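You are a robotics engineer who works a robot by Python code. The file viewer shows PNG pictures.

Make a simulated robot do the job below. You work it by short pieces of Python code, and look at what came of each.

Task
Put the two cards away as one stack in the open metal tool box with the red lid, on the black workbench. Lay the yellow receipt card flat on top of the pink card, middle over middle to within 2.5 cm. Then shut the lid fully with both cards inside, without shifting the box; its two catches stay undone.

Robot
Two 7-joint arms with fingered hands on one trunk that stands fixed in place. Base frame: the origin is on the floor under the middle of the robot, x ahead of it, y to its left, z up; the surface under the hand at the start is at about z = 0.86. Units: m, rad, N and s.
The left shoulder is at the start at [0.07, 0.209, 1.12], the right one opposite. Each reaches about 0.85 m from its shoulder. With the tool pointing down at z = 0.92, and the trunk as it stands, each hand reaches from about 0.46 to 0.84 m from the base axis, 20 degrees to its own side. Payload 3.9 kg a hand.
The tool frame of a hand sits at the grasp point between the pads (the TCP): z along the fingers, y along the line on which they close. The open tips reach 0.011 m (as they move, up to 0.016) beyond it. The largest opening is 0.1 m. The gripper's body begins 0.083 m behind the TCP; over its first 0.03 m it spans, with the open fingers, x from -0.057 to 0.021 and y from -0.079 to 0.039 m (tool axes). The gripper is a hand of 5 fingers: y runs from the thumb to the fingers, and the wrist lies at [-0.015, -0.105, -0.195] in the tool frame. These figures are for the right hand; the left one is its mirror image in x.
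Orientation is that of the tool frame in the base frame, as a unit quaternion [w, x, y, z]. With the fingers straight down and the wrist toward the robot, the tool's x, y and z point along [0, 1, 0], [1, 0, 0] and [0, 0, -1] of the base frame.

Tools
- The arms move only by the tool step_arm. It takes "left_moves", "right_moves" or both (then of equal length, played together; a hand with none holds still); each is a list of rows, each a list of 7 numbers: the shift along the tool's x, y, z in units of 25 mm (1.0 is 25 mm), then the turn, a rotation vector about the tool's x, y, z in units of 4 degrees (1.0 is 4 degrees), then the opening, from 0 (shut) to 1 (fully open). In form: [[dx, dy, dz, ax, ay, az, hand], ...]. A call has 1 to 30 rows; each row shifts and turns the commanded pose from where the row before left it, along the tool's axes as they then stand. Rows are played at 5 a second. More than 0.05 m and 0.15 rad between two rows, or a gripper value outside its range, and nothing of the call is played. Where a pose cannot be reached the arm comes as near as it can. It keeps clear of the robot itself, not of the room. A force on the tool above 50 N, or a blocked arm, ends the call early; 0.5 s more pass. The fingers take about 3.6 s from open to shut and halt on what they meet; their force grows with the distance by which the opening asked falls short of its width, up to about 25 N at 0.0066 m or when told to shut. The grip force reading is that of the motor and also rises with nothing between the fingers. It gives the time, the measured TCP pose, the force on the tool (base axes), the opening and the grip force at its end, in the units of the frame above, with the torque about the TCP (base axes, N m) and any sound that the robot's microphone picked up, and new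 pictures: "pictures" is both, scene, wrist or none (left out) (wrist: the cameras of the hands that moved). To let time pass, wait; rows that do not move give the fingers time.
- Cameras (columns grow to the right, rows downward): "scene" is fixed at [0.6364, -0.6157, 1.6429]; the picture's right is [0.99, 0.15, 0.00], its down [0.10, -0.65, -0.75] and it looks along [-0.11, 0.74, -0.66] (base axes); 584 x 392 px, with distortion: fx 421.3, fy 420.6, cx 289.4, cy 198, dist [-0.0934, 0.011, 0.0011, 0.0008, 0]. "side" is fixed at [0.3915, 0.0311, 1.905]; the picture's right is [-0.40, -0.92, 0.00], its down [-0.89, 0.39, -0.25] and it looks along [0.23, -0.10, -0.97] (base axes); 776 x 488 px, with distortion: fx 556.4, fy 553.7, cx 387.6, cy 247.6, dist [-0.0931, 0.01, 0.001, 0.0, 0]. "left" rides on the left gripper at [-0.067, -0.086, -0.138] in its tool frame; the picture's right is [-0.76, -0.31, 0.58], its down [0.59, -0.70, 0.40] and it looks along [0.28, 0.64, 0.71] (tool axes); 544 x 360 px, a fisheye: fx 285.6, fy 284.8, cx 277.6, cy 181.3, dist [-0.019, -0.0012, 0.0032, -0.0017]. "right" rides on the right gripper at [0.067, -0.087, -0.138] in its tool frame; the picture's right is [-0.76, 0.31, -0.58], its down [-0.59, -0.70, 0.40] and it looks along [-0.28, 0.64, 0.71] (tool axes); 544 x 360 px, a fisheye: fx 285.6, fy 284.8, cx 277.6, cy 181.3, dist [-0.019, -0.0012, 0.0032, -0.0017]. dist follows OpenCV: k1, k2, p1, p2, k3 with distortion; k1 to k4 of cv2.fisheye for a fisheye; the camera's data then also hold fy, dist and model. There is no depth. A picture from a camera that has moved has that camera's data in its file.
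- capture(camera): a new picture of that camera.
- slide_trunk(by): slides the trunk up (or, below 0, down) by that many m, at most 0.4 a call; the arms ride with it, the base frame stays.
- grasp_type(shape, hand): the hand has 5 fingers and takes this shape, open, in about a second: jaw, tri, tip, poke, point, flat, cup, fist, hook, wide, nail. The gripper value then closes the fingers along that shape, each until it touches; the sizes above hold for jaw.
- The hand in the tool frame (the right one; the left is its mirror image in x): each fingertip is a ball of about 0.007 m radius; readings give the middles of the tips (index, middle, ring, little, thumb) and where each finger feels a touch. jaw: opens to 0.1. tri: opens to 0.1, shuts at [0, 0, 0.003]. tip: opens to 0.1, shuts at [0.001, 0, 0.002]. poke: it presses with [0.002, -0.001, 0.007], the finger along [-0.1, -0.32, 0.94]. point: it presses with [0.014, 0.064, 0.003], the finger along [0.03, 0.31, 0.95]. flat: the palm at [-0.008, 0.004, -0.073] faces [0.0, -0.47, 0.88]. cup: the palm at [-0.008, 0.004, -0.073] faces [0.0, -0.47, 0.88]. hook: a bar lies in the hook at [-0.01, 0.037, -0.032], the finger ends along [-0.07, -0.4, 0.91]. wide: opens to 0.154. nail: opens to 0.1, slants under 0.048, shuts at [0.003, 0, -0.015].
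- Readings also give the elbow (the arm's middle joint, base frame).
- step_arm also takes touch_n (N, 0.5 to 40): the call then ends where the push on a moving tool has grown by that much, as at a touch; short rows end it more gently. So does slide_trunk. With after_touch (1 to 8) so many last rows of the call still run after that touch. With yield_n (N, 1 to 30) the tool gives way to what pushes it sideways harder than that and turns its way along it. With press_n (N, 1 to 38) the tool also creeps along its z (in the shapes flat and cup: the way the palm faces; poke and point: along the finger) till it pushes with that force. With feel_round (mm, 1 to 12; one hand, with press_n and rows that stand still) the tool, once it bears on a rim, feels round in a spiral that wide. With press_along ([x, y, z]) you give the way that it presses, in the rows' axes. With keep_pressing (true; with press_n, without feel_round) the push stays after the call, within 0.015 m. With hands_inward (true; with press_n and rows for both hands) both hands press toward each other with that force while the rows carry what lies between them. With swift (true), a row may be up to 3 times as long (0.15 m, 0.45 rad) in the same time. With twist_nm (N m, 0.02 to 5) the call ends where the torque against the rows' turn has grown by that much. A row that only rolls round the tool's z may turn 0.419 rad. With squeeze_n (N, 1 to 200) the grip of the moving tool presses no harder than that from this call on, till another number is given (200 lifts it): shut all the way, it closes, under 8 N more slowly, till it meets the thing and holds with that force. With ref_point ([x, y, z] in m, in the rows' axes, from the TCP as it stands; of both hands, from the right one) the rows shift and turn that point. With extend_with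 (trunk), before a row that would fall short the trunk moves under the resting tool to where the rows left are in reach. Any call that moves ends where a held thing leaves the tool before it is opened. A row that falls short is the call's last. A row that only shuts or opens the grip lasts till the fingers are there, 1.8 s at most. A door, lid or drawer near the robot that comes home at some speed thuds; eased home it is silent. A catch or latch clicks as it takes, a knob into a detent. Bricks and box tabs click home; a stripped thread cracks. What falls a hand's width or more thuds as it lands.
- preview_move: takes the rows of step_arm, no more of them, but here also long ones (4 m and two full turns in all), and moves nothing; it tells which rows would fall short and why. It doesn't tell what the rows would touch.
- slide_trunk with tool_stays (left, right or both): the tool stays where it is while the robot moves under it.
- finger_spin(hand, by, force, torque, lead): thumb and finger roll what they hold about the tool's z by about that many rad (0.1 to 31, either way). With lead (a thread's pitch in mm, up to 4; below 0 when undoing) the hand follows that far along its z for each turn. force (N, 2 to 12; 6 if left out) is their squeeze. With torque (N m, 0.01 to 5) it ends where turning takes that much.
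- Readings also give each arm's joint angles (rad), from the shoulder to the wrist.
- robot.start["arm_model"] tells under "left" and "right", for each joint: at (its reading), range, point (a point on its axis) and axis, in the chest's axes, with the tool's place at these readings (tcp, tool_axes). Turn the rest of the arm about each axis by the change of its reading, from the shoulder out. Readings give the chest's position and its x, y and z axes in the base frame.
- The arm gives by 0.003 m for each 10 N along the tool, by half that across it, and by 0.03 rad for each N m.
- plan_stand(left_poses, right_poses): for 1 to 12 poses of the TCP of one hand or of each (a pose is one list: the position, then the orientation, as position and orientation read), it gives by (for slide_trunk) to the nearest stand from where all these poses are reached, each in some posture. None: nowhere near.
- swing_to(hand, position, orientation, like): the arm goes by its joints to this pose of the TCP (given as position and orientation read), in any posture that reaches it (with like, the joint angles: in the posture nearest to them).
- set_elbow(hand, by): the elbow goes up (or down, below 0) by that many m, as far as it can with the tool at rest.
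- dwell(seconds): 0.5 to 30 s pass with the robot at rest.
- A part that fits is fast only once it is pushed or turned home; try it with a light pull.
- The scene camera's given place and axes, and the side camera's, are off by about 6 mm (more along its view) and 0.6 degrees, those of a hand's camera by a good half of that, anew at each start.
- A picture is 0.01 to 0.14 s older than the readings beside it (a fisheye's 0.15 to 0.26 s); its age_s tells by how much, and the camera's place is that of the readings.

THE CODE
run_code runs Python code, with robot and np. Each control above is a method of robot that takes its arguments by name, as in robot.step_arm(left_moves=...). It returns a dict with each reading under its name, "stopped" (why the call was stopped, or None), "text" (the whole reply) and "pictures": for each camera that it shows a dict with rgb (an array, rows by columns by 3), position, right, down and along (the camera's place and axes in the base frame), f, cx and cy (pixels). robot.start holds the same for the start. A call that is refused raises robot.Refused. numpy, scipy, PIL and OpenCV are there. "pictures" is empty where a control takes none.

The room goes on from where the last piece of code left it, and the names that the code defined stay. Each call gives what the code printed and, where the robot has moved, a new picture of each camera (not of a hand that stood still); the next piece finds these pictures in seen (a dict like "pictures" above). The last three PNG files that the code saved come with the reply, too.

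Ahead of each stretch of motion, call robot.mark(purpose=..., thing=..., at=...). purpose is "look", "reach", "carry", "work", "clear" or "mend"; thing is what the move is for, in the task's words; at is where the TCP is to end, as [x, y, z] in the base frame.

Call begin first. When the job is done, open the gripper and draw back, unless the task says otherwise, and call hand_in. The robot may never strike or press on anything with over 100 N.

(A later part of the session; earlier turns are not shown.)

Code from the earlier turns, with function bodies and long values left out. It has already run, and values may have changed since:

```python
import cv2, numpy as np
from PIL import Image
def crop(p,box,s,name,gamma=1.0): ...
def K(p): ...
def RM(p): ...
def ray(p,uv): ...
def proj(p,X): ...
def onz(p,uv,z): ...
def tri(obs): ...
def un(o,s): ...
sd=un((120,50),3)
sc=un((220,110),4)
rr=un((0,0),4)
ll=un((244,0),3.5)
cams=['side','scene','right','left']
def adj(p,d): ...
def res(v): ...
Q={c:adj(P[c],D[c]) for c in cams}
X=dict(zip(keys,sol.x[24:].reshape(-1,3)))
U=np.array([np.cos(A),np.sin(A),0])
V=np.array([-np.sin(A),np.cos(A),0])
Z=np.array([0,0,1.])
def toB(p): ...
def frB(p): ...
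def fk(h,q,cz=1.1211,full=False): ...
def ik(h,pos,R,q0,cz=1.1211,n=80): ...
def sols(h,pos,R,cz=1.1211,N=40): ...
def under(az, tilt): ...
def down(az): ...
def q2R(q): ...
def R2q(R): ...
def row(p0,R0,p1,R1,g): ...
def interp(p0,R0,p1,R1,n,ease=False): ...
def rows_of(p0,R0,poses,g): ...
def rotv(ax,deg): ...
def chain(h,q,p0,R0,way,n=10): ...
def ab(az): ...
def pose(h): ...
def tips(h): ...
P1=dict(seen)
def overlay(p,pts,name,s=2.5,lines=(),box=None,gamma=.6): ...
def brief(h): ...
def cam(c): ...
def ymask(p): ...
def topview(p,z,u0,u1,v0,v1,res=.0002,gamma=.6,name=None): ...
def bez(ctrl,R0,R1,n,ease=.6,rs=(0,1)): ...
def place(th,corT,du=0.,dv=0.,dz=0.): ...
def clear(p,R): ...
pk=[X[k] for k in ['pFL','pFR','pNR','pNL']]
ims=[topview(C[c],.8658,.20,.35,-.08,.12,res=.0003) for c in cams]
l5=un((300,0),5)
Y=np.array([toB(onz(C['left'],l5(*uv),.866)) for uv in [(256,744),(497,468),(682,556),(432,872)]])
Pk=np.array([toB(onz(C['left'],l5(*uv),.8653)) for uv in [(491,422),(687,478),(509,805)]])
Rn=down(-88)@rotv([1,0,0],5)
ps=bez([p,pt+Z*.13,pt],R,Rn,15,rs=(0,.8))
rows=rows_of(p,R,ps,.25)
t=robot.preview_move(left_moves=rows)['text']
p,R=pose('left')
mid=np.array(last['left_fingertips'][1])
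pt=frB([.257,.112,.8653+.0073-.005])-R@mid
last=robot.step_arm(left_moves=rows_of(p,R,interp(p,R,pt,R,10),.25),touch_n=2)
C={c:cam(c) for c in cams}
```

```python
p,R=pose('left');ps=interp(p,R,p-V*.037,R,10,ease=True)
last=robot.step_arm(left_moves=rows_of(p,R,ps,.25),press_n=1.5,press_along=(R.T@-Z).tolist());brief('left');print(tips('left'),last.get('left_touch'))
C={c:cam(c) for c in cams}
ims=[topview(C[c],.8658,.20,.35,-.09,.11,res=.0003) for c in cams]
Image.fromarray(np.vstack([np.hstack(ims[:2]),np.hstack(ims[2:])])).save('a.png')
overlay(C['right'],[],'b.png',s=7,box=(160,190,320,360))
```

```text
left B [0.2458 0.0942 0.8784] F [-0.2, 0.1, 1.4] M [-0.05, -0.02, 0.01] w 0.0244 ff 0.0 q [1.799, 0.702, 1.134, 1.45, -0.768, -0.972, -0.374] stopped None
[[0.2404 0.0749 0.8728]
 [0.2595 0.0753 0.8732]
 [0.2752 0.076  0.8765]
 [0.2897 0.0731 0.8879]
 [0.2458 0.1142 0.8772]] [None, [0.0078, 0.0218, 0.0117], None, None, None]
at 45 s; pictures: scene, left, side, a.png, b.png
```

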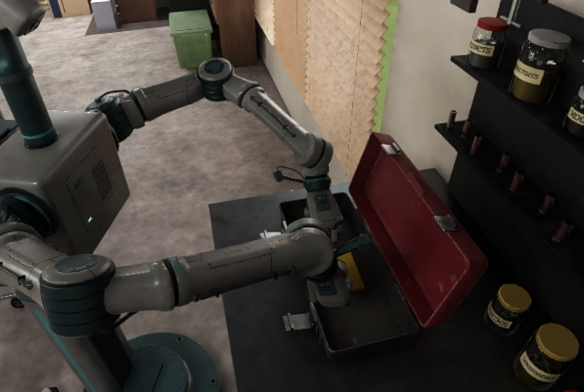

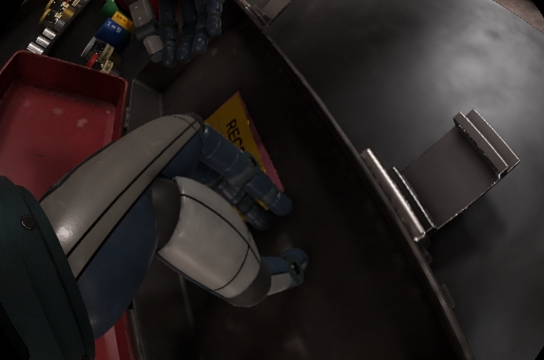

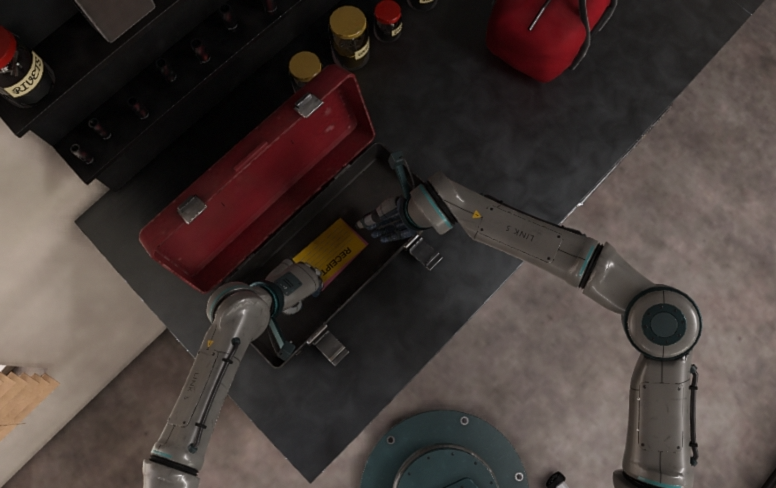

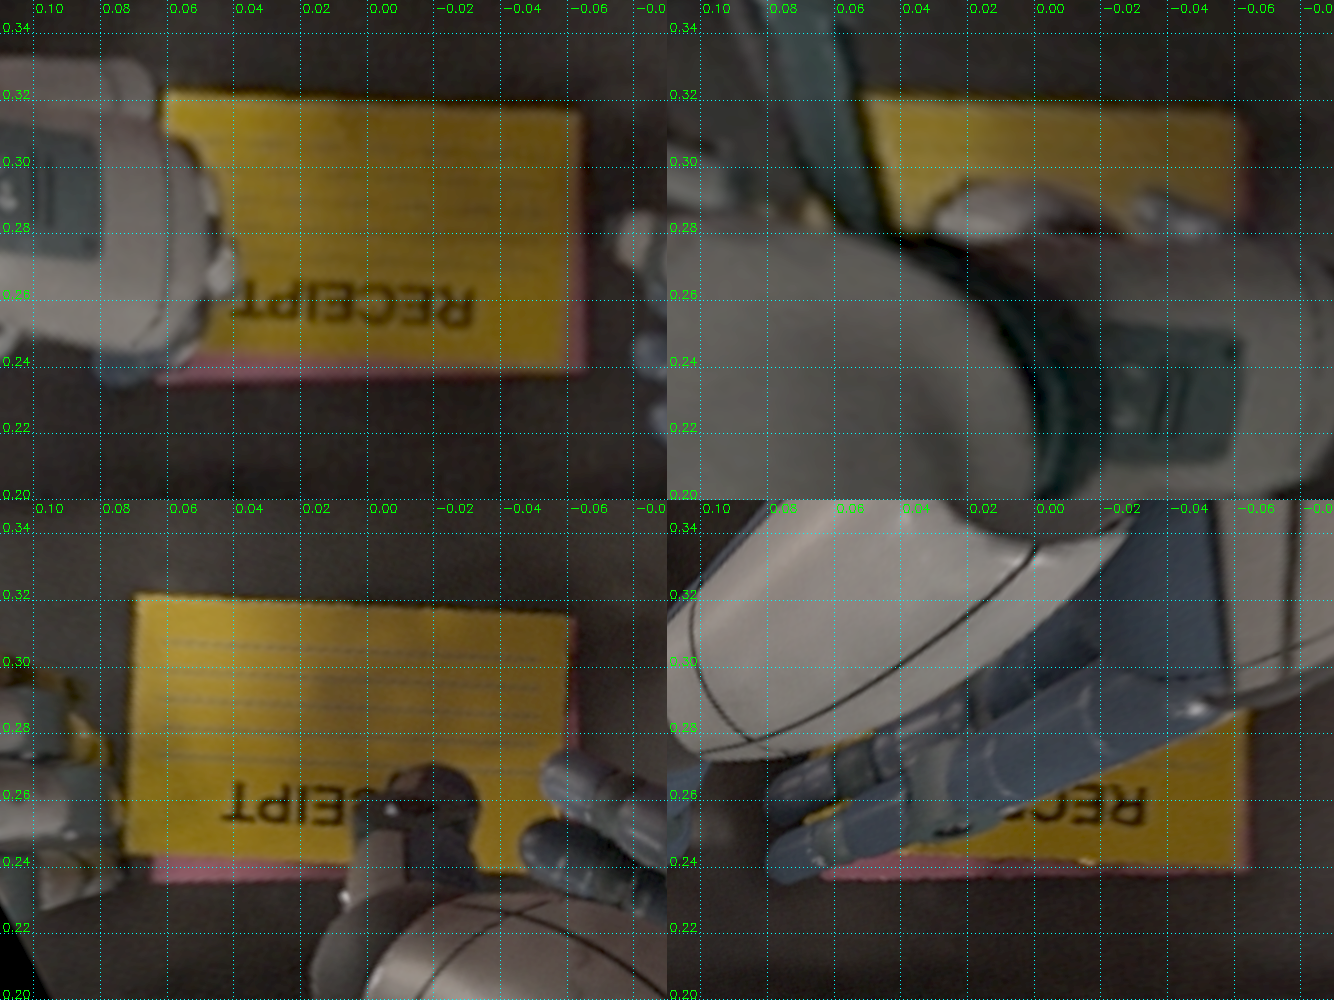

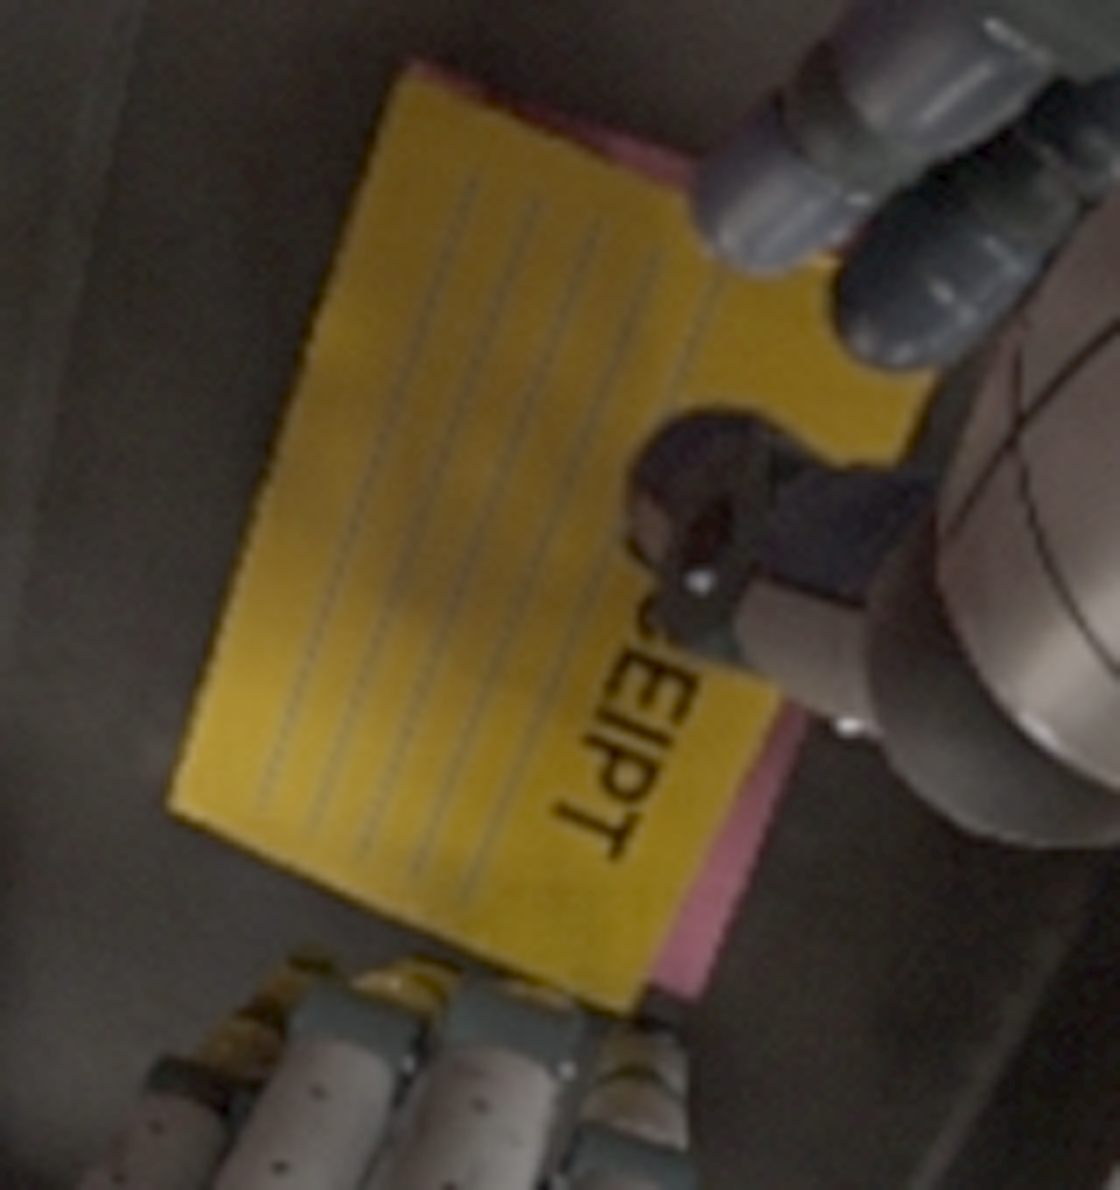

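```python
G={
'outR':dict(side=sd(640,42),scene=sc(1072,608)),
'outL':dict(side=sd(58,560),scene=sc(678,100),left=ll(38,505)),
'rimL':dict(side=sd(100,615),scene=sc(612,92),left=ll(66,540)),
'rimR':dict(side=sd(701,75),scene=sc(995,615),right=rr(886,115)),
'tabL':dict(side=sd(342,355),scene=sc(760,252),left=ll(247,248)),
'tabR':dict(side=sd(438,274),scene=sc(822,328),left=ll(324,158)),
'latL_a':dict(side=sd(205,522),scene=sc(643,138),left=ll(142,409)),
'latL_b':dict(side=sd(261,469),scene=sc(672,178),left=ll(190,347)),
'latR_a':dict(side=sd(557,204),scene=sc(856,425),left=ll(400,77)),
'latR_b':dict(side=sd(611,157),scene=sc(893,484)),
'latR_c':dict(side=sd(570,129),scene=sc(953,480)),
'shelf':dict(side=(87,184),scene=sc(862,62),left=ll(0,490)),
'shelf2':dict(side=(19,137),scene=(451,58)),
}
for k,o in G.items():
    x,r=tri([(Q[c],uv) for c,uv in o.items()]);print(k,toB(x),r)
crop(C['scene'],(340,115,500,335),6,'a.png',.55)
crop(C['side'],(130,55,390,300),5,'b.png',.55)
crop(P1['left'],(0,0,220,200),6,'c.png',.55)
```

```text
outR [ 0.4614 -0.2106  1.0837] [array([-0., -0.]), array([-0.,  0.])]
outL [0.4611 0.2141 1.0803] [array([ 0.5, -1.1]), array([-0.3, -0.1]), array([-0.3,  0.7])]
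rimL [0.4179 0.2191 1.0873] [array([-0.8,  0.4]), array([-0.4,  0.6]), array([-0.3, -0.8])]
rimR [ 0.4157 -0.2146  1.0953] [array([-0.3,  0.3]), array([-0.3,  0.7]), array([ 0.4, -0.7])]
tabL [0.4276 0.0365 1.1   ] [array([-0.1,  1.1]), array([0.4, 0.2]), array([-0.2, -0.5])]
tabR [ 0.425  -0.0321  1.1021] [array([1. , 0.1]), array([-0.9,  1. ]), array([-2. , -0.4])]
latL_a [0.4068 0.1459 1.1054] [array([0.3, 0.6]), array([ 0.5, -0.3]), array([0.2, 0. ])]
latL_b [0.4076 0.1062 1.1046] [array([0.9, 0.6]), array([ 0.6, -0.3]), array([-0.2,  0.3])]
latR_a [ 0.4085 -0.1016  1.1056] [array([-0. ,  0.7]), array([0.4, 0.1]), array([-0.1, -0.3])]
latR_b [ 0.4068 -0.1411  1.1069] [array([0.5, 1. ]), array([ 0.9, -0.3])]
latR_c [ 0.4396 -0.1397  1.0996] [array([0.3, 0.5]), array([ 0.5, -0.2])]
shelf [0.5913 0.2238 1.0581] [array([6.4, 6.1]), array([-3.1,  8.7]), array([-14.1,  -5.8])]
shelf2 [0.5907 0.222  1.2648] [array([-0.2, -0.2]), array([-0.1,  0.1])]
at 45 s; pictures: a.png, b.png, c.png
```

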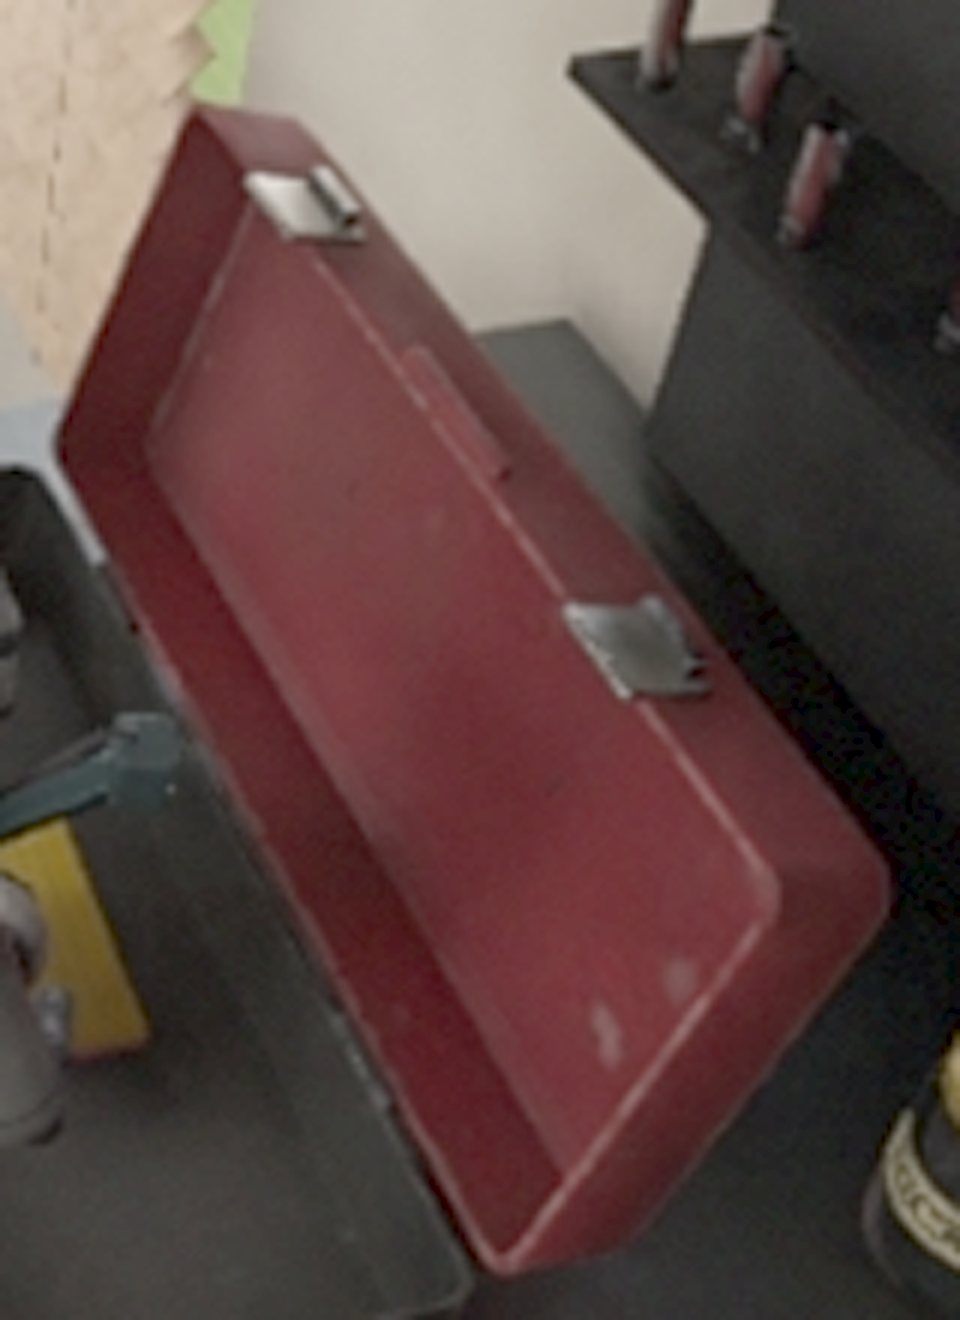

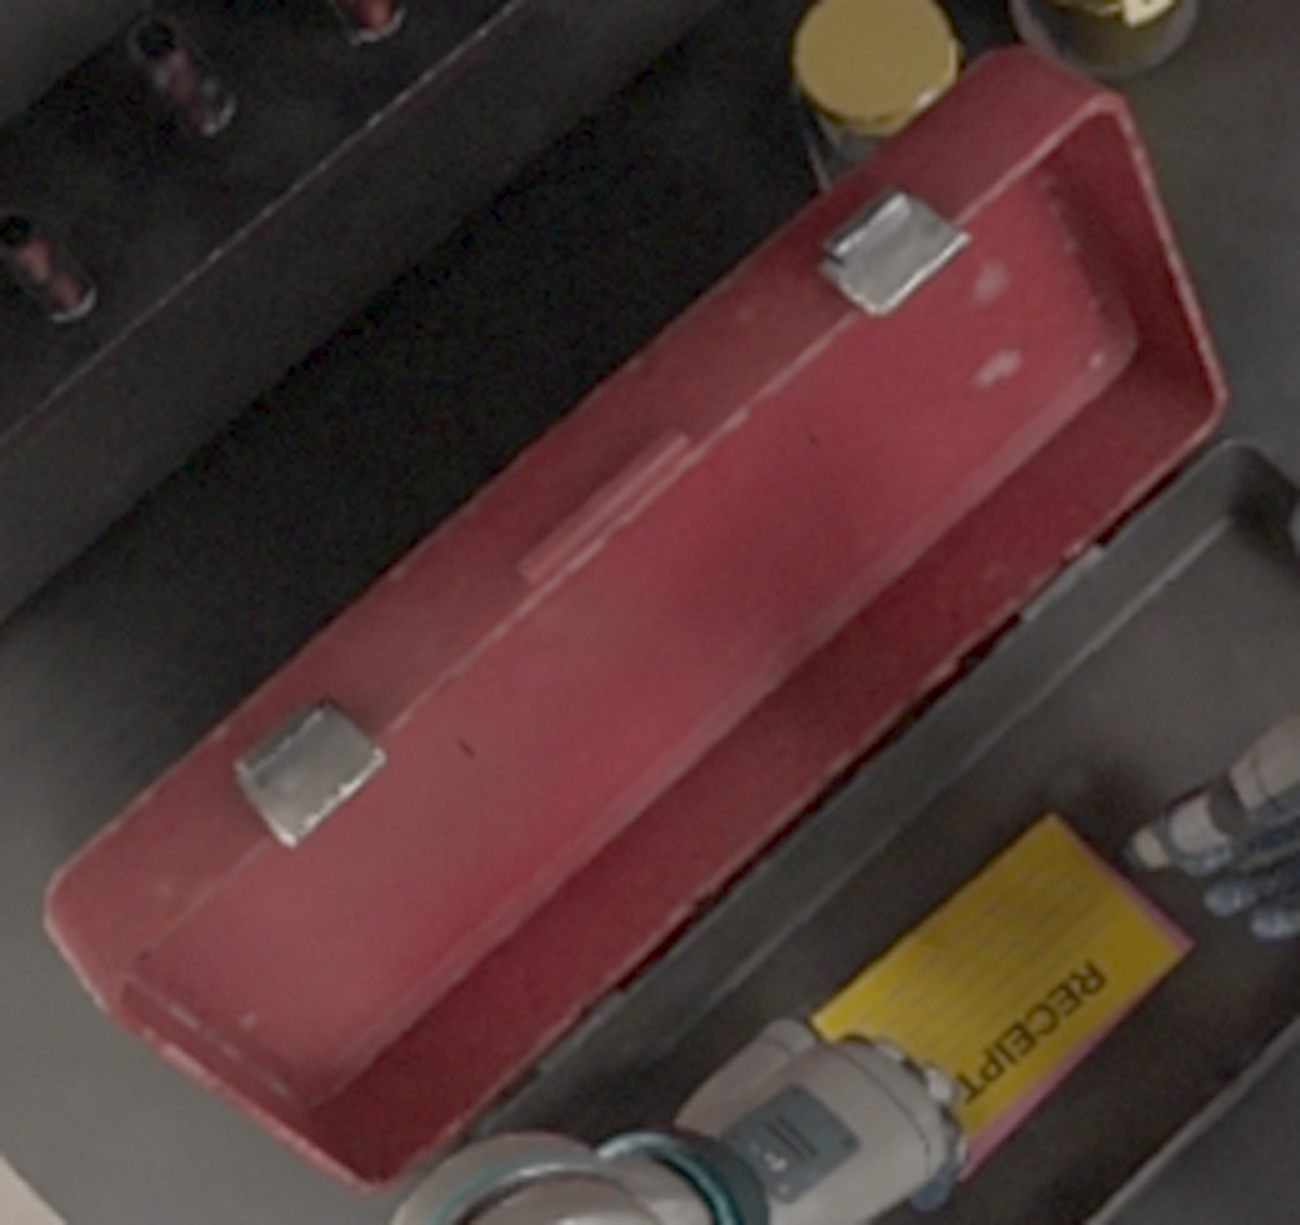

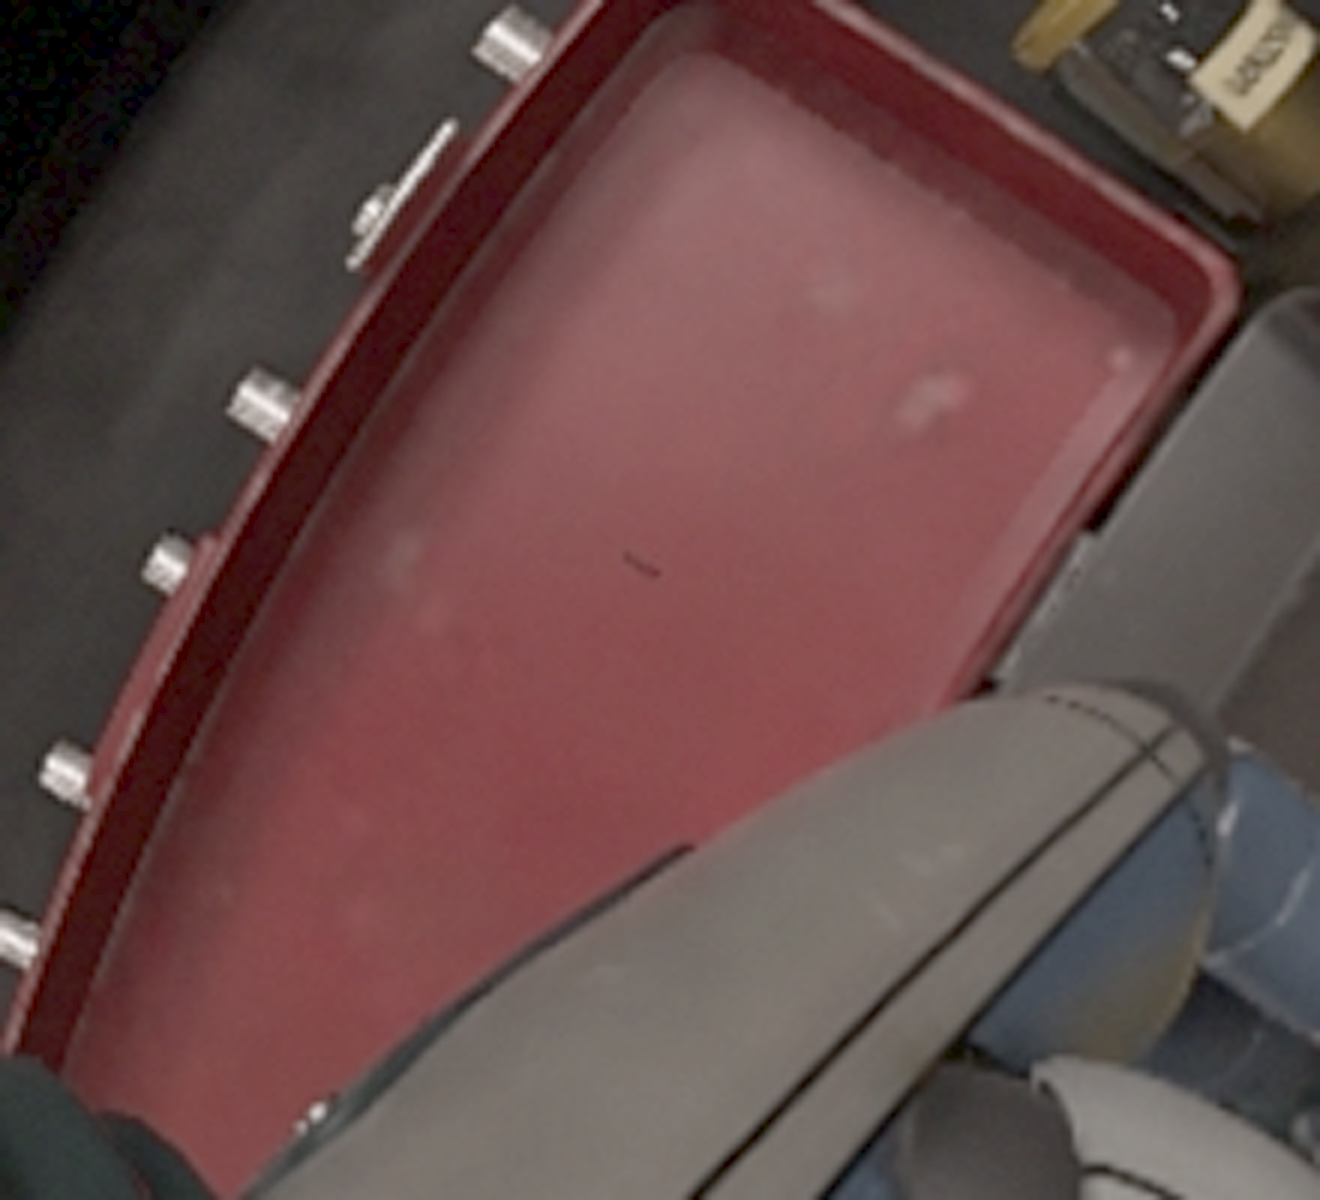

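```python
HG=np.array([.368,.912]);VL=.015
def lidpt(al,r,n,v=VL):
    a=np.radians(al);w=HG+r*np.array([-np.cos(a),np.sin(a)])+n*np.array([np.sin(a),np.cos(a)]);return frB([w[0],v,w[1]])
def Rphi(phi,az=0): return down(az)@rotv([1,0,0],-phi)
print(Rphi(20)[:,2]@U)
def fin(w): return np.array([0,w/2+.007,.004])
def thu(w): return np.array([0,-w/2-.008,.003])
ql=np.array(last['left_joint angles'])
for phi in [5,10,15,20,25]:
    R=Rphi(phi);p=lidpt(104,.165,.075)-R@fin(.09)
    print(phi,toB(p),ik('left',p,R,ql),ik('left',p+Z*.08,R,ql)[0][3])
R1=Rphi(20);p1=lidpt(104,.165,.078)-R1@fin(.09);pa=p1+Z*.072-U*.005
p,R=pose('left')
psL=[(p+Z*.004+V*.003,R)]+bez([p+Z*.004+V*.003,p+Z*.2+V*.01,pa+Z*.06-U*.14,pa],R,R1,21,rs=(.15,.9))
for pp,RR in psL[::2]: print(toB(pp),toB(pp+RR@fin(.09)))
rowsL=rows_of(p,R,psL,[.25]*3+[.9]*19)
ext=rows_of(pa,R1,[(p1,R1)]+[(lidpt(al,.18,-.008)-Rphi(ph_)@thu(.07),Rphi(ph_)) for al,ph_ in [(70,20),(50,38),(30,52),(15,58),(3,60)]],.7)
print(robot.preview_move(left_moves=rowsL+ext)['text'][:300])
chain('left',ql,p,R,[('above',pa,R1),('on',p1,R1)]+[(al,lidpt(al,.18,-.008)-Rphi(ph_)@thu(.07),Rphi(ph_)) for al,ph_ in [(70,20),(50,38),(30,52),(15,58),(3,60)]])
p,R=pose('right');pr=frB([.03,-.33,1.04])
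psR=bez([p,p+Z*.10-V*.04,pr],R,under(35,30),16,rs=(.1,1));psR+=[psR[-1]]*6
rowsR=rows_of(p,R,psR,[.12]*2+[1.]*20)
print(robot.preview_move(right_moves=rowsR)['text'][:100]);chain('right',np.array(last['right_joint angles']),p,R,[('park',*psR[-1])])
```

```text
0.34202014332566866
5 [0.4285 0.015  1.0534] (array([ 1.7961, -0.1862,  0.7386,  0.0931, -0.7506, -1.3422,  1.0828]), np.float64(0.011301813761785027)) 0.03491
10 [0.4288 0.015  1.0489] (array([ 1.9572, -0.0755,  0.666 ,  0.5003, -0.9106, -1.155 ,  1.2763]), np.float64(9.366334005342956e-05)) 0.13790179600728292
15 [0.4294 0.015  1.0444] (array([ 2.0391, -0.0405,  0.6054,  0.7129, -1.0624, -1.0361,  1.4381]), np.float64(4.9115432133182915e-05)) 0.4430736840963678
20 [0.4305 0.015  1.0399] (array([ 2.0772, -0.0222,  0.5857,  0.8464, -1.248 , -0.9752,  1.609 ]), np.float64(3.287787794788268e-06)) 0.6874017583276198
25 [0.4319 0.015  1.0356] (array([ 2.0716,  0.0202,  0.6446,  0.9429, -1.492 , -0.9936,  1.7925]), np.float64(3.0251350839695507e-05)) 0.8323023003967538
[0.2458 0.0972 0.8824] [0.2479 0.0458 0.8738]
[0.2462 0.0975 0.9129] [0.2482 0.0461 0.9043]
[0.2482 0.0953 0.9551] [0.2502 0.0439 0.9465]
[0.2535 0.0887 1.0021] [0.2643 0.0381 0.9956]
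[0.2635 0.0774 1.0472] [0.2859 0.0304 1.0441]
[0.2796 0.0627 1.085 ] [0.3127 0.0224 1.0859]
[0.302  0.0469 1.1118] [0.3438 0.0161 1.1168]
[0.3301 0.0329 1.1261] [0.3776 0.0131 1.135 ]
[0.3616 0.0227 1.1291] [0.4116 0.014  1.141 ]
[0.3928 0.017  1.1238] [0.443  0.017  1.1378]
[0.4189 0.0151 1.1151] [0.4691 0.0151 1.1291]
every row is in reach
left fingertips at the last pose, as now bent (base frame): [[0.606, 0.016, 0.966], [0.599, 0.032, 0.966], [0.59, 0.046, 0.968], [0.576, 0.057, 0.975], [0.584, 0.013, 0.932]]
above [ 2.14 -0.04  0.63  0.73 -1.1  -1.07  1.45] 0.0001 [[0.33, 0.18, 1.25], [0.64, 0.05, 1.26]]
on [ 2.08 -0.04  0.54  0.82 -1.2  -0.95  1.59] 0.0001 [[0.33, 0.18, 1.24], [0.64, 0.05, 1.19]]
70 [ 2.44 -0.02  0.56  1.3  -1.17 -1.04  1.82] 0.0 [[0.27, 0.19, 1.33], [0.55, 0.02, 1.24]]
50 [ 2.66 -0.27  0.45  1.71 -1.51 -1.03  2.52] 0.0 [[0.22, 0.12, 1.35], [0.46, -0.02, 1.16]]
30 [ 2.59 -0.4   0.52  1.85 -1.58 -1.45  3.  ] 0.0051 [[0.23, 0.08, 1.33], [0.41, -0.04, 1.07]]
15 [ 2.44 -0.4   0.56  1.78 -1.54 -1.65  3.  ] 0.0431 [[0.26, 0.08, 1.3], [0.41, -0.07, 1.04]]
3 [ 2.3  -0.4   0.55  1.7  -1.56 -1.74  3.  ] 0.0626 [[0.28, 0.08, 1.27], [0.41, -0.08, 1.0]]
every row is in reach
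right fingertips at the last pose, as now bent (base frame): [[0.558, -0.376, 
park [ 2.42  1.32  0.86  1.53  1.53  1.72 -1.36] 0.0 [[0.15, -0.48, 1.18], [0.48, -0.46, 1.23]]
at 45 s; pictures: scene, side
```

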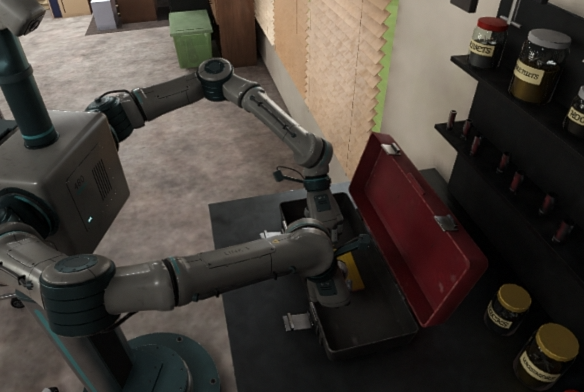

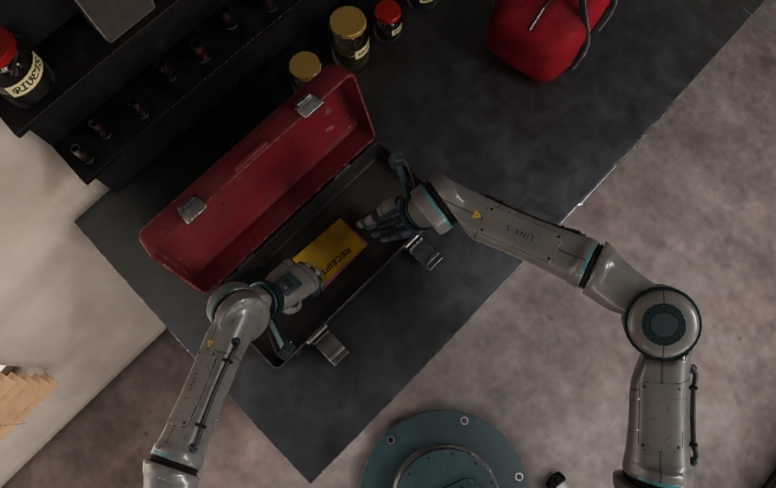

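```python
def Rl2(phi,yaw): return Rphi(phi)@rotv([0,1,0],-yaw)
print(Rl2(50,20)[:,2]@V)
for yaw in [0,15,30]:
    print('yaw',yaw)
    way=[('above',pa,Rl2(20,yaw/3)),('on',p1,Rl2(20,yaw/3))]+[(al,lidpt(al,.18,-.008)-Rl2(ph_,yaw*k)@thu(.07),Rl2(ph_,yaw*k)) for al,ph_,k in [(70,20,.5),(50,36,.75),(30,48,1),(15,53,1),(3,55,1)]]
    chain('left',ql,*pose('left'),way)
    ss=[q for q in sols('left',*way[-1][1:],N=60) if q[5]<0 and q[2]>0]
    for q in sorted(ss,key=lambda q:q[2])[::4]: print('   ',q.round(2),fk('left',q,full=True)[2][3].round(2))
```

```text
-0.34202014332566866
yaw 0
above [ 2.14 -0.04  0.63  0.73 -1.1  -1.07  1.45] 0.0001 [[0.33, 0.18, 1.25], [0.64, 0.05, 1.26]]
on [ 2.08 -0.04  0.54  0.82 -1.2  -0.95  1.59] 0.0001 [[0.33, 0.18, 1.24], [0.64, 0.05, 1.19]]
70 [ 2.44 -0.02  0.56  1.3  -1.17 -1.04  1.82] 0.0 [[0.27, 0.19, 1.33], [0.55, 0.02, 1.24]]
50 [ 2.66 -0.25  0.46  1.69 -1.49 -1.02  2.47] 0.0 [[0.22, 0.12, 1.35], [0.47, -0.02, 1.17]]
30 [ 2.62 -0.4   0.51  1.85 -1.58 -1.34  2.95] 0.0 [[0.22, 0.08, 1.33], [0.41, -0.04, 1.08]]
15 [ 2.47 -0.4   0.55  1.81 -1.55 -1.55  3.  ] 0.0275 [[0.25, 0.08, 1.31], [0.4, -0.06, 1.04]]
3 [ 2.34 -0.4   0.54  1.73 -1.56 -1.65  3.  ] 0.0471 [[0.27, 0.08, 1.28], [0.41, -0.07, 1.01]]
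    [ 2.11 -0.17  0.66  1.82 -1.67 -2.11 -3.  ] [0.32 0.14 1.25]
    [ 1.25  0.35  1.47  1.82 -2.56 -2.42  2.62] [0.34 0.28 1.03]
    [ 0.61  0.22  2.08  1.82  2.81 -1.9   1.86] [0.25 0.25 0.89]
yaw 15
above [ 2.18  0.02  0.62  0.84 -1.13 -0.96  1.49] 0.0001 [[0.32, 0.2, 1.27], [0.63, 0.07, 1.26]]
on [ 2.12  0.    0.53  0.92 -1.25 -0.84  1.63] 0.0001 [[0.33, 0.19, 1.25], [0.64, 0.07, 1.18]]
70 [ 2.49  0.04  0.53  1.4  -1.26 -0.87  1.89] 0.0 [[0.26, 0.2, 1.34], [0.55, 0.04, 1.24]]
50 [ 2.69 -0.17  0.43  1.82 -1.8  -0.88  2.73] 0.0 [[0.22, 0.15, 1.36], [0.46, 0.02, 1.16]]
30 [ 2.26  0.23  0.78  2.01 -2.1  -1.74  3.  ] 0.0 [[0.3, 0.26, 1.29], [0.4, 0.01, 1.07]]
15 [ 1.88  0.36  0.97  2.01 -2.29 -2.1   3.  ] 0.0 [[0.34, 0.29, 1.19], [0.38, 0.0, 1.01]]
3 [ 1.69  0.38  1.02  1.96 -2.43 -2.19  3.  ] 0.0001 [[0.35, 0.29, 1.14], [0.37, -0.0, 0.97]]
    [ 2.06  0.05  0.67  1.96 -2.07 -2.08 -2.92] [0.34 0.21 1.24]
    [ 1.25  0.52  1.44  1.96 -2.86 -2.06  2.57] [0.32 0.33 1.03]
    [ 0.06 -0.09  2.56  1.96  2.21 -0.97  1.34] [0.11 0.17 0.84]
yaw 30
above [ 2.22  0.06  0.6   0.93 -1.16 -0.85  1.52] 0.0001 [[0.31, 0.21, 1.28], [0.63, 0.08, 1.25]]
on [ 2.16  0.03  0.5   0.99 -1.29 -0.72  1.68] 0.0001 [[0.32, 0.2, 1.26], [0.63, 0.08, 1.18]]
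70 [ 2.54  0.07  0.48  1.48 -1.37 -0.69  1.98] 0.0 [[0.26, 0.21, 1.34], [0.54, 0.07, 1.23]]
50 [ 2.65  0.02  0.45  1.91 -2.16 -0.9   2.99] 0.0 [[0.23, 0.2, 1.36], [0.45, 0.06, 1.15]]
30 [ 2.12  0.5   0.83  2.09 -2.55 -1.6   3.  ] 0.0 [[0.3, 0.33, 1.24], [0.4, 0.06, 1.06]]
15 [ 1.85  0.54  0.93  2.09 -2.72 -1.82  3.  ] 0.0001 [[0.32, 0.34, 1.18], [0.38, 0.05, 1.0]]
3 [ 1.68  0.54  0.96  2.04 -2.84 -1.88  3.  ] 0.0 [[0.33, 0.34, 1.13], [0.37, 0.05, 0.96]]
    [ 2.25 -0.21  0.38  2.04 -2.21 -1.85 -2.49] [0.3  0.14 1.28]
    [ 1.66  0.55  0.99  2.04 -2.86 -1.87  2.98] [0.33 0.34 1.13]
    [ 0.13  0.23  2.52  2.04  2.43 -0.87  1.56] [0.13 0.26 0.84]
at 45 s; pictures: none, as the robot has not moved
```

```python
robot.mark(purpose='reach',thing='red lid',at=p1.tolist())
last=robot.step_arm(left_moves=rowsL,right_moves=rowsR);brief('left');brief('right');print(tips('left'))
C={c:cam(c) for c in cams}
ims=[topview(C[c],.8658,.20,.35,-.09,.11,res=.0003) for c in cams]
Image.fromarray(np.vstack([np.hstack(ims[:2]),np.hstack(ims[2:])])).save('a.png')
def lidlines(al): return [(lidpt(al,r,n,-.215),lidpt(al,r,n,.215)) for r,n in [(.188,0),(.188,.05),(0,0)]]
overlay(C['left'],frB(tips('left')),'b.png',s=2.5,lines=lidlines(104))
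overlay(C['scene'],frB(tips('left')),'c.png',s=4,box=(260,60,520,370),lines=lidlines(104))
```

```text
left B [0.4285 0.0134 1.1101] F [0.3, -0.2, 0.6] M [-0.03, -0.02, -0.02] w 0.0907 ff 0.2 q [2.133, -0.044, 0.63, 0.73, -1.101, -1.075, 1.457] stopped None
right B [ 0.0277 -0.3267  1.0366] F [-0.5, 0.4, -0.1] M [0.0, 0.0, 0.0] w 0.0994 ff 0.0 q [2.417, 1.333, 0.867, 1.552, 1.52, 1.712, -1.358] stopped None
[[0.4771 0.0074 1.127 ]
 [0.4785 0.0242 1.1246]
 [0.4783 0.0415 1.1283]
 [0.4693 0.0556 1.146 ]
 [0.3802 0.013  1.089 ]]
at 50 s; pictures: scene, right, left, side, a.png, b.png, c.png
```

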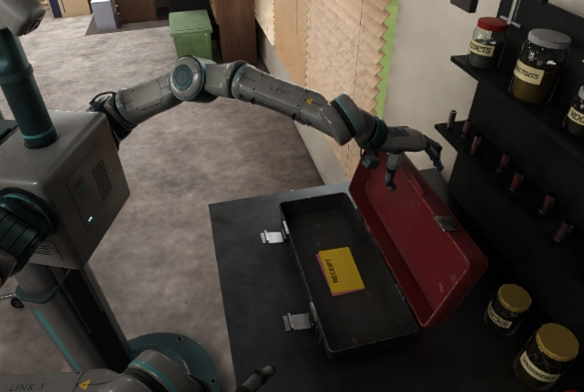

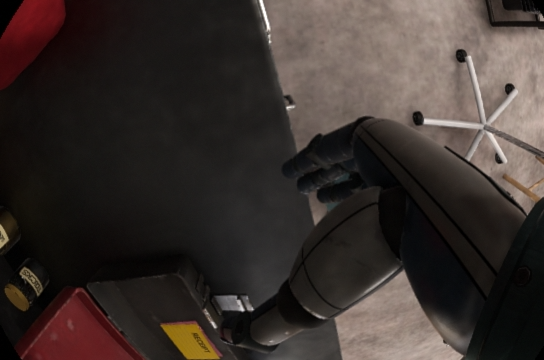

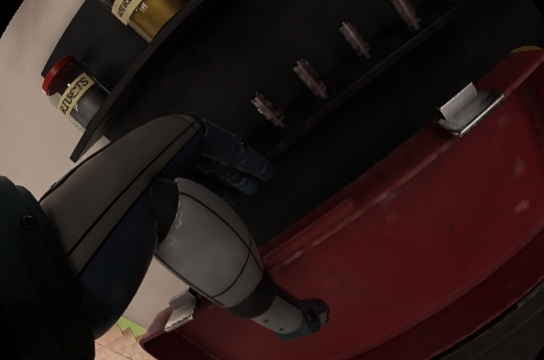

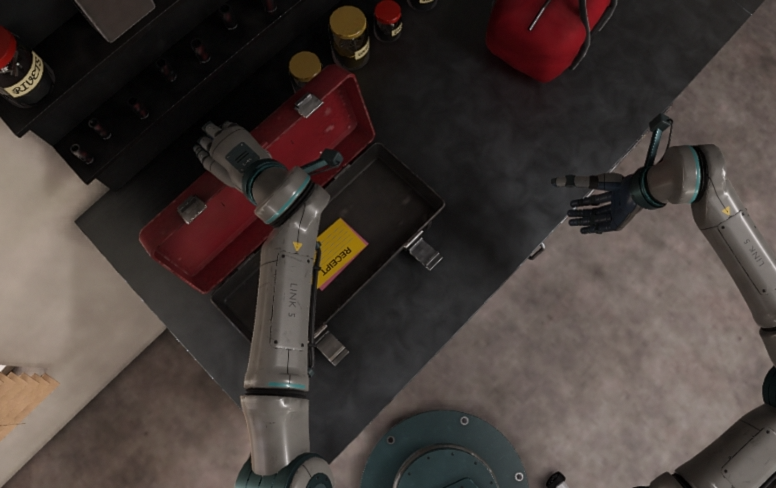

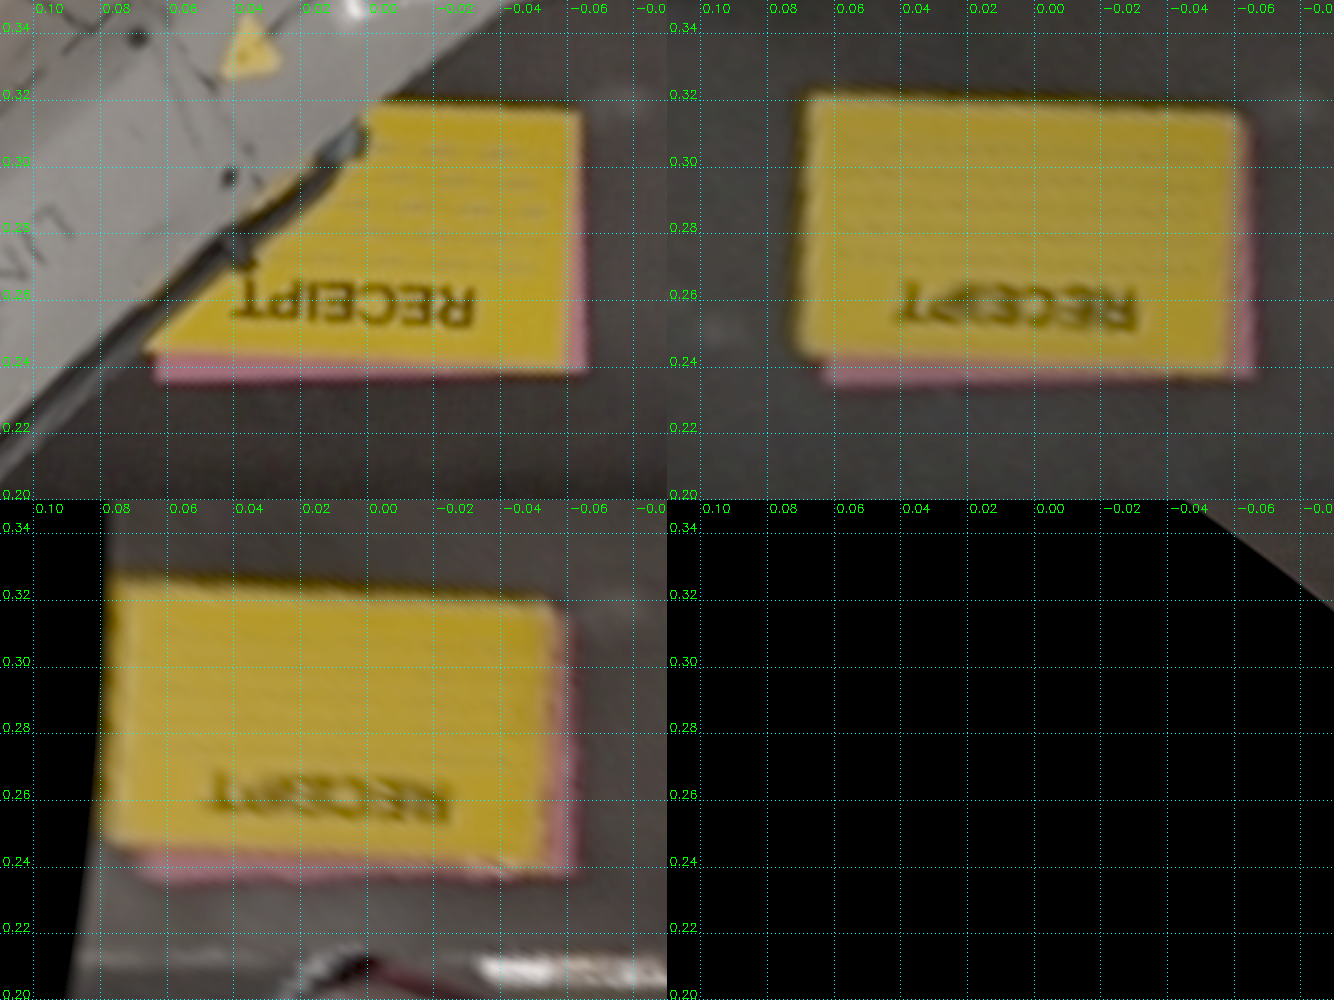

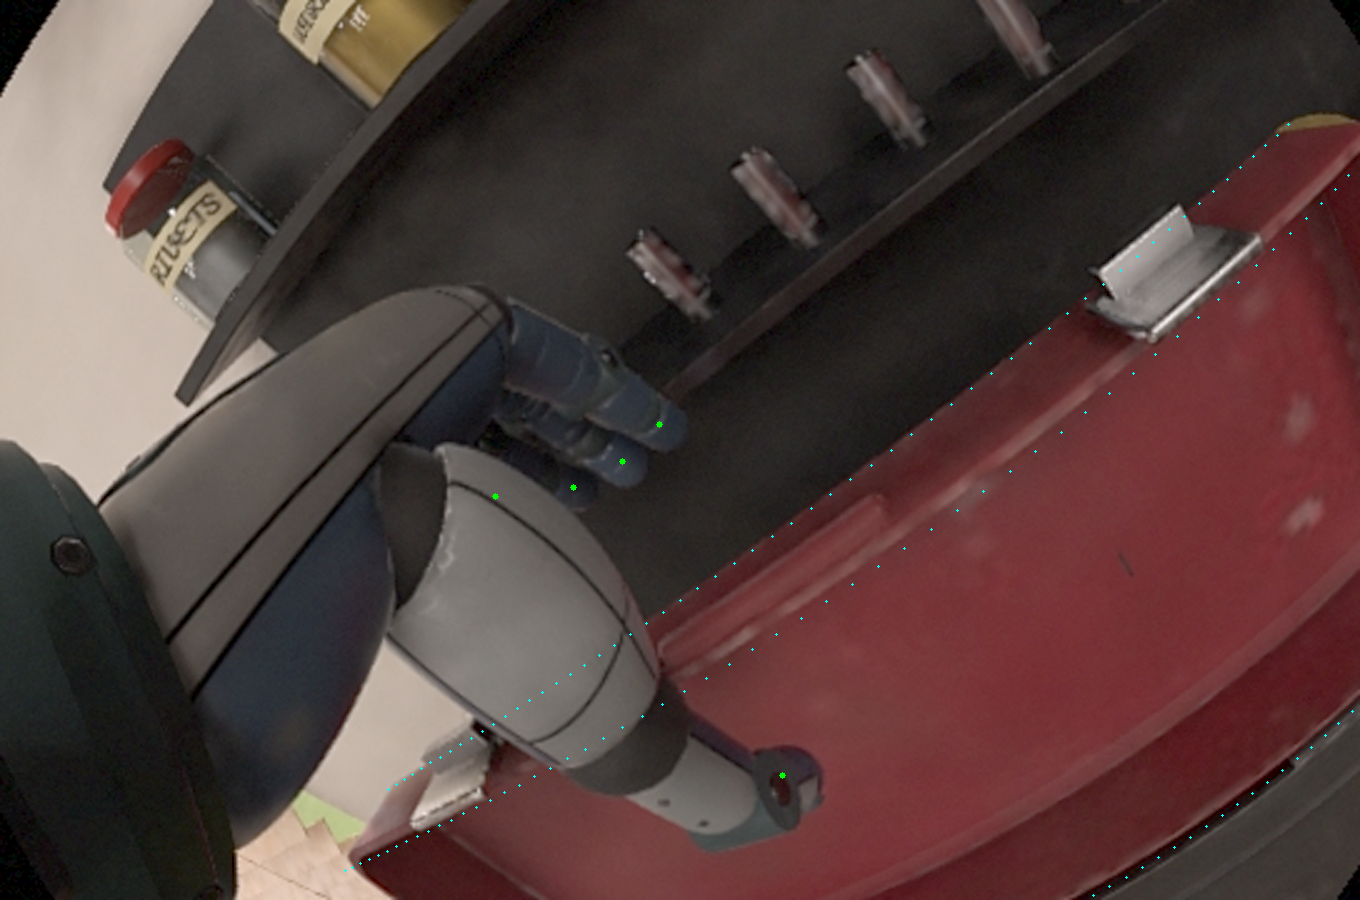

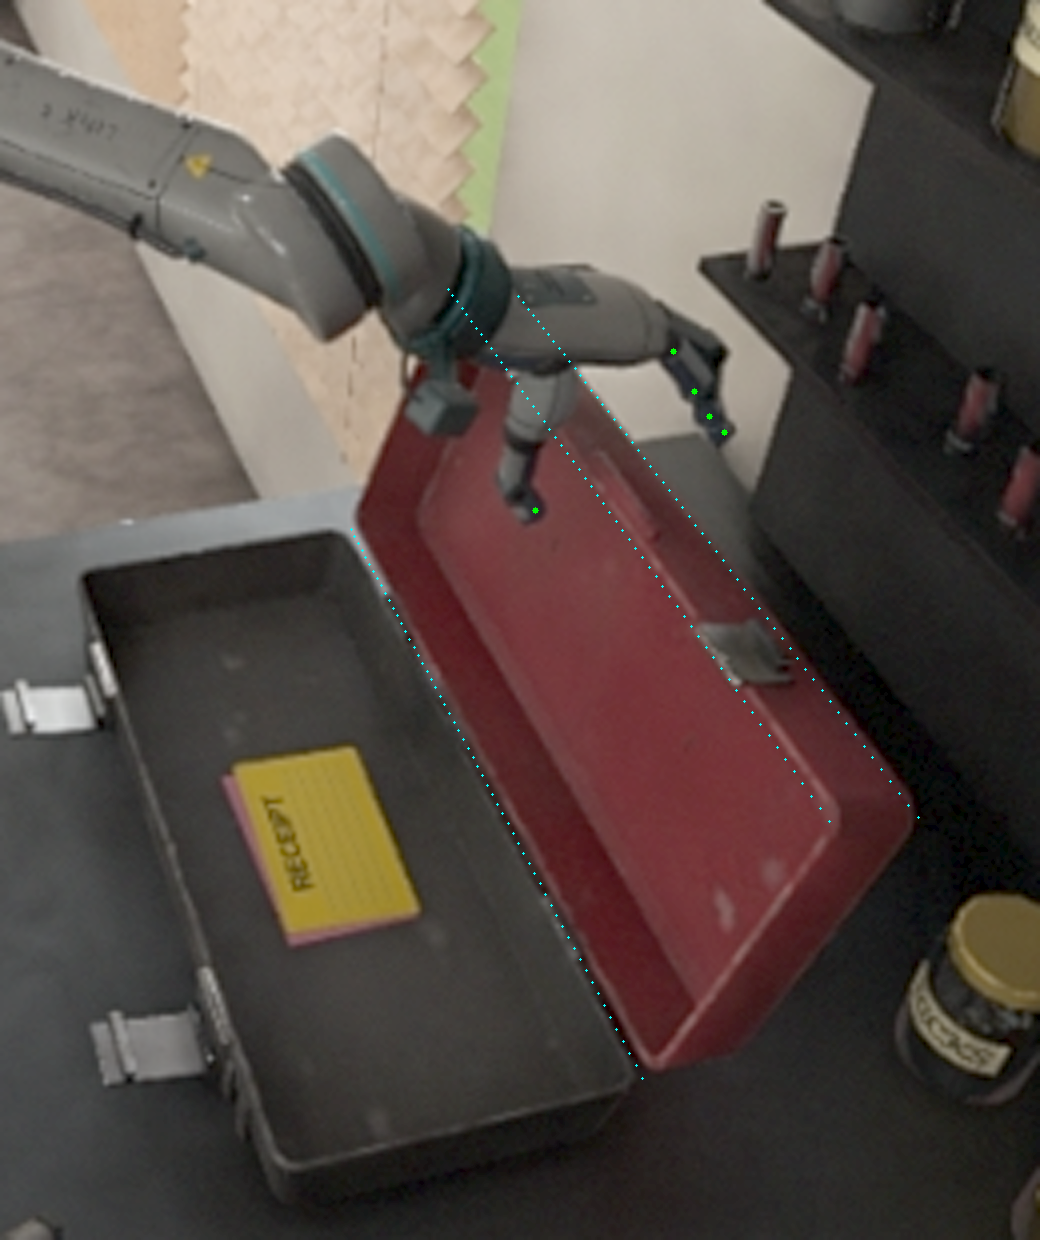

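```python
p,R=pose('left')
pA=lidpt(104,.172,.075)-R1@fin(.09)
last=robot.step_arm(left_moves=rows_of(p,R,bez([p,p+U*.006-Z*.03,pA],R,R1,8),.9));brief('left');print(last.get('left_touch'))
assert last['stopped'] is None and np.linalg.norm(last['left_force'])<4
p,R=pose('left');ps=[];gs=[]
for i,al in enumerate(np.linspace(107,84,17)):
    w=.09-.02*min(1,(i+1)/12);ps.append((lidpt(al,.174,.060)-R1@fin(w),R1));gs.append(w*10)
robot.mark(purpose='work',thing='red lid',at=ps[-1][0].tolist())
last=robot.step_arm(left_moves=rows_of(p,R,ps,gs),touch_n=8);brief('left');print(tips('left'),last.get('left_touch'))
C={c:cam(c) for c in cams}
def lidlines(al): return [(lidpt(al,r,n,-.215),lidpt(al,r,n,.215)) for r,n in [(.19,.003),(.188,.05)]]
bx=[X[k] for k in ['bNL','bNR','bFR','bFL','cRtipL','cRtipR']]
overlay(C['left'],frB(tips('left')),'b.png',s=2.5,lines=lidlines(84))
overlay(C['scene'],np.r_[frB(tips('left')),bx],'c.png',s=4,box=(260,60,520,370),lines=lidlines(84))
```

```text
left B [0.4319 0.016  1.0521] F [1.2, 1.2, 5.5] M [0.06, -0.15, -0.02] w 0.0911 ff 0.1 q [2.103, -0.028, 0.565, 0.853, -1.229, -0.97, 1.604] stopped None
[[-0.0065, 0.0464, -0.0115], None, [0.0276, 0.0459, -0.0111], None, None]
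Traceback (most recent call last):
  File "code32", line 5, in <module>
    assert last['stopped'] is None and np.linalg.norm(last['left_force'])<4
           ^^^^^^^^^^^^^^^^^^^^^^^^^^^^^^^^^^^^^^^^^^^^^^^^^^^^^^^^^^^^^^^^
AssertionError
at 52 s; pictures: scene, left, side
```

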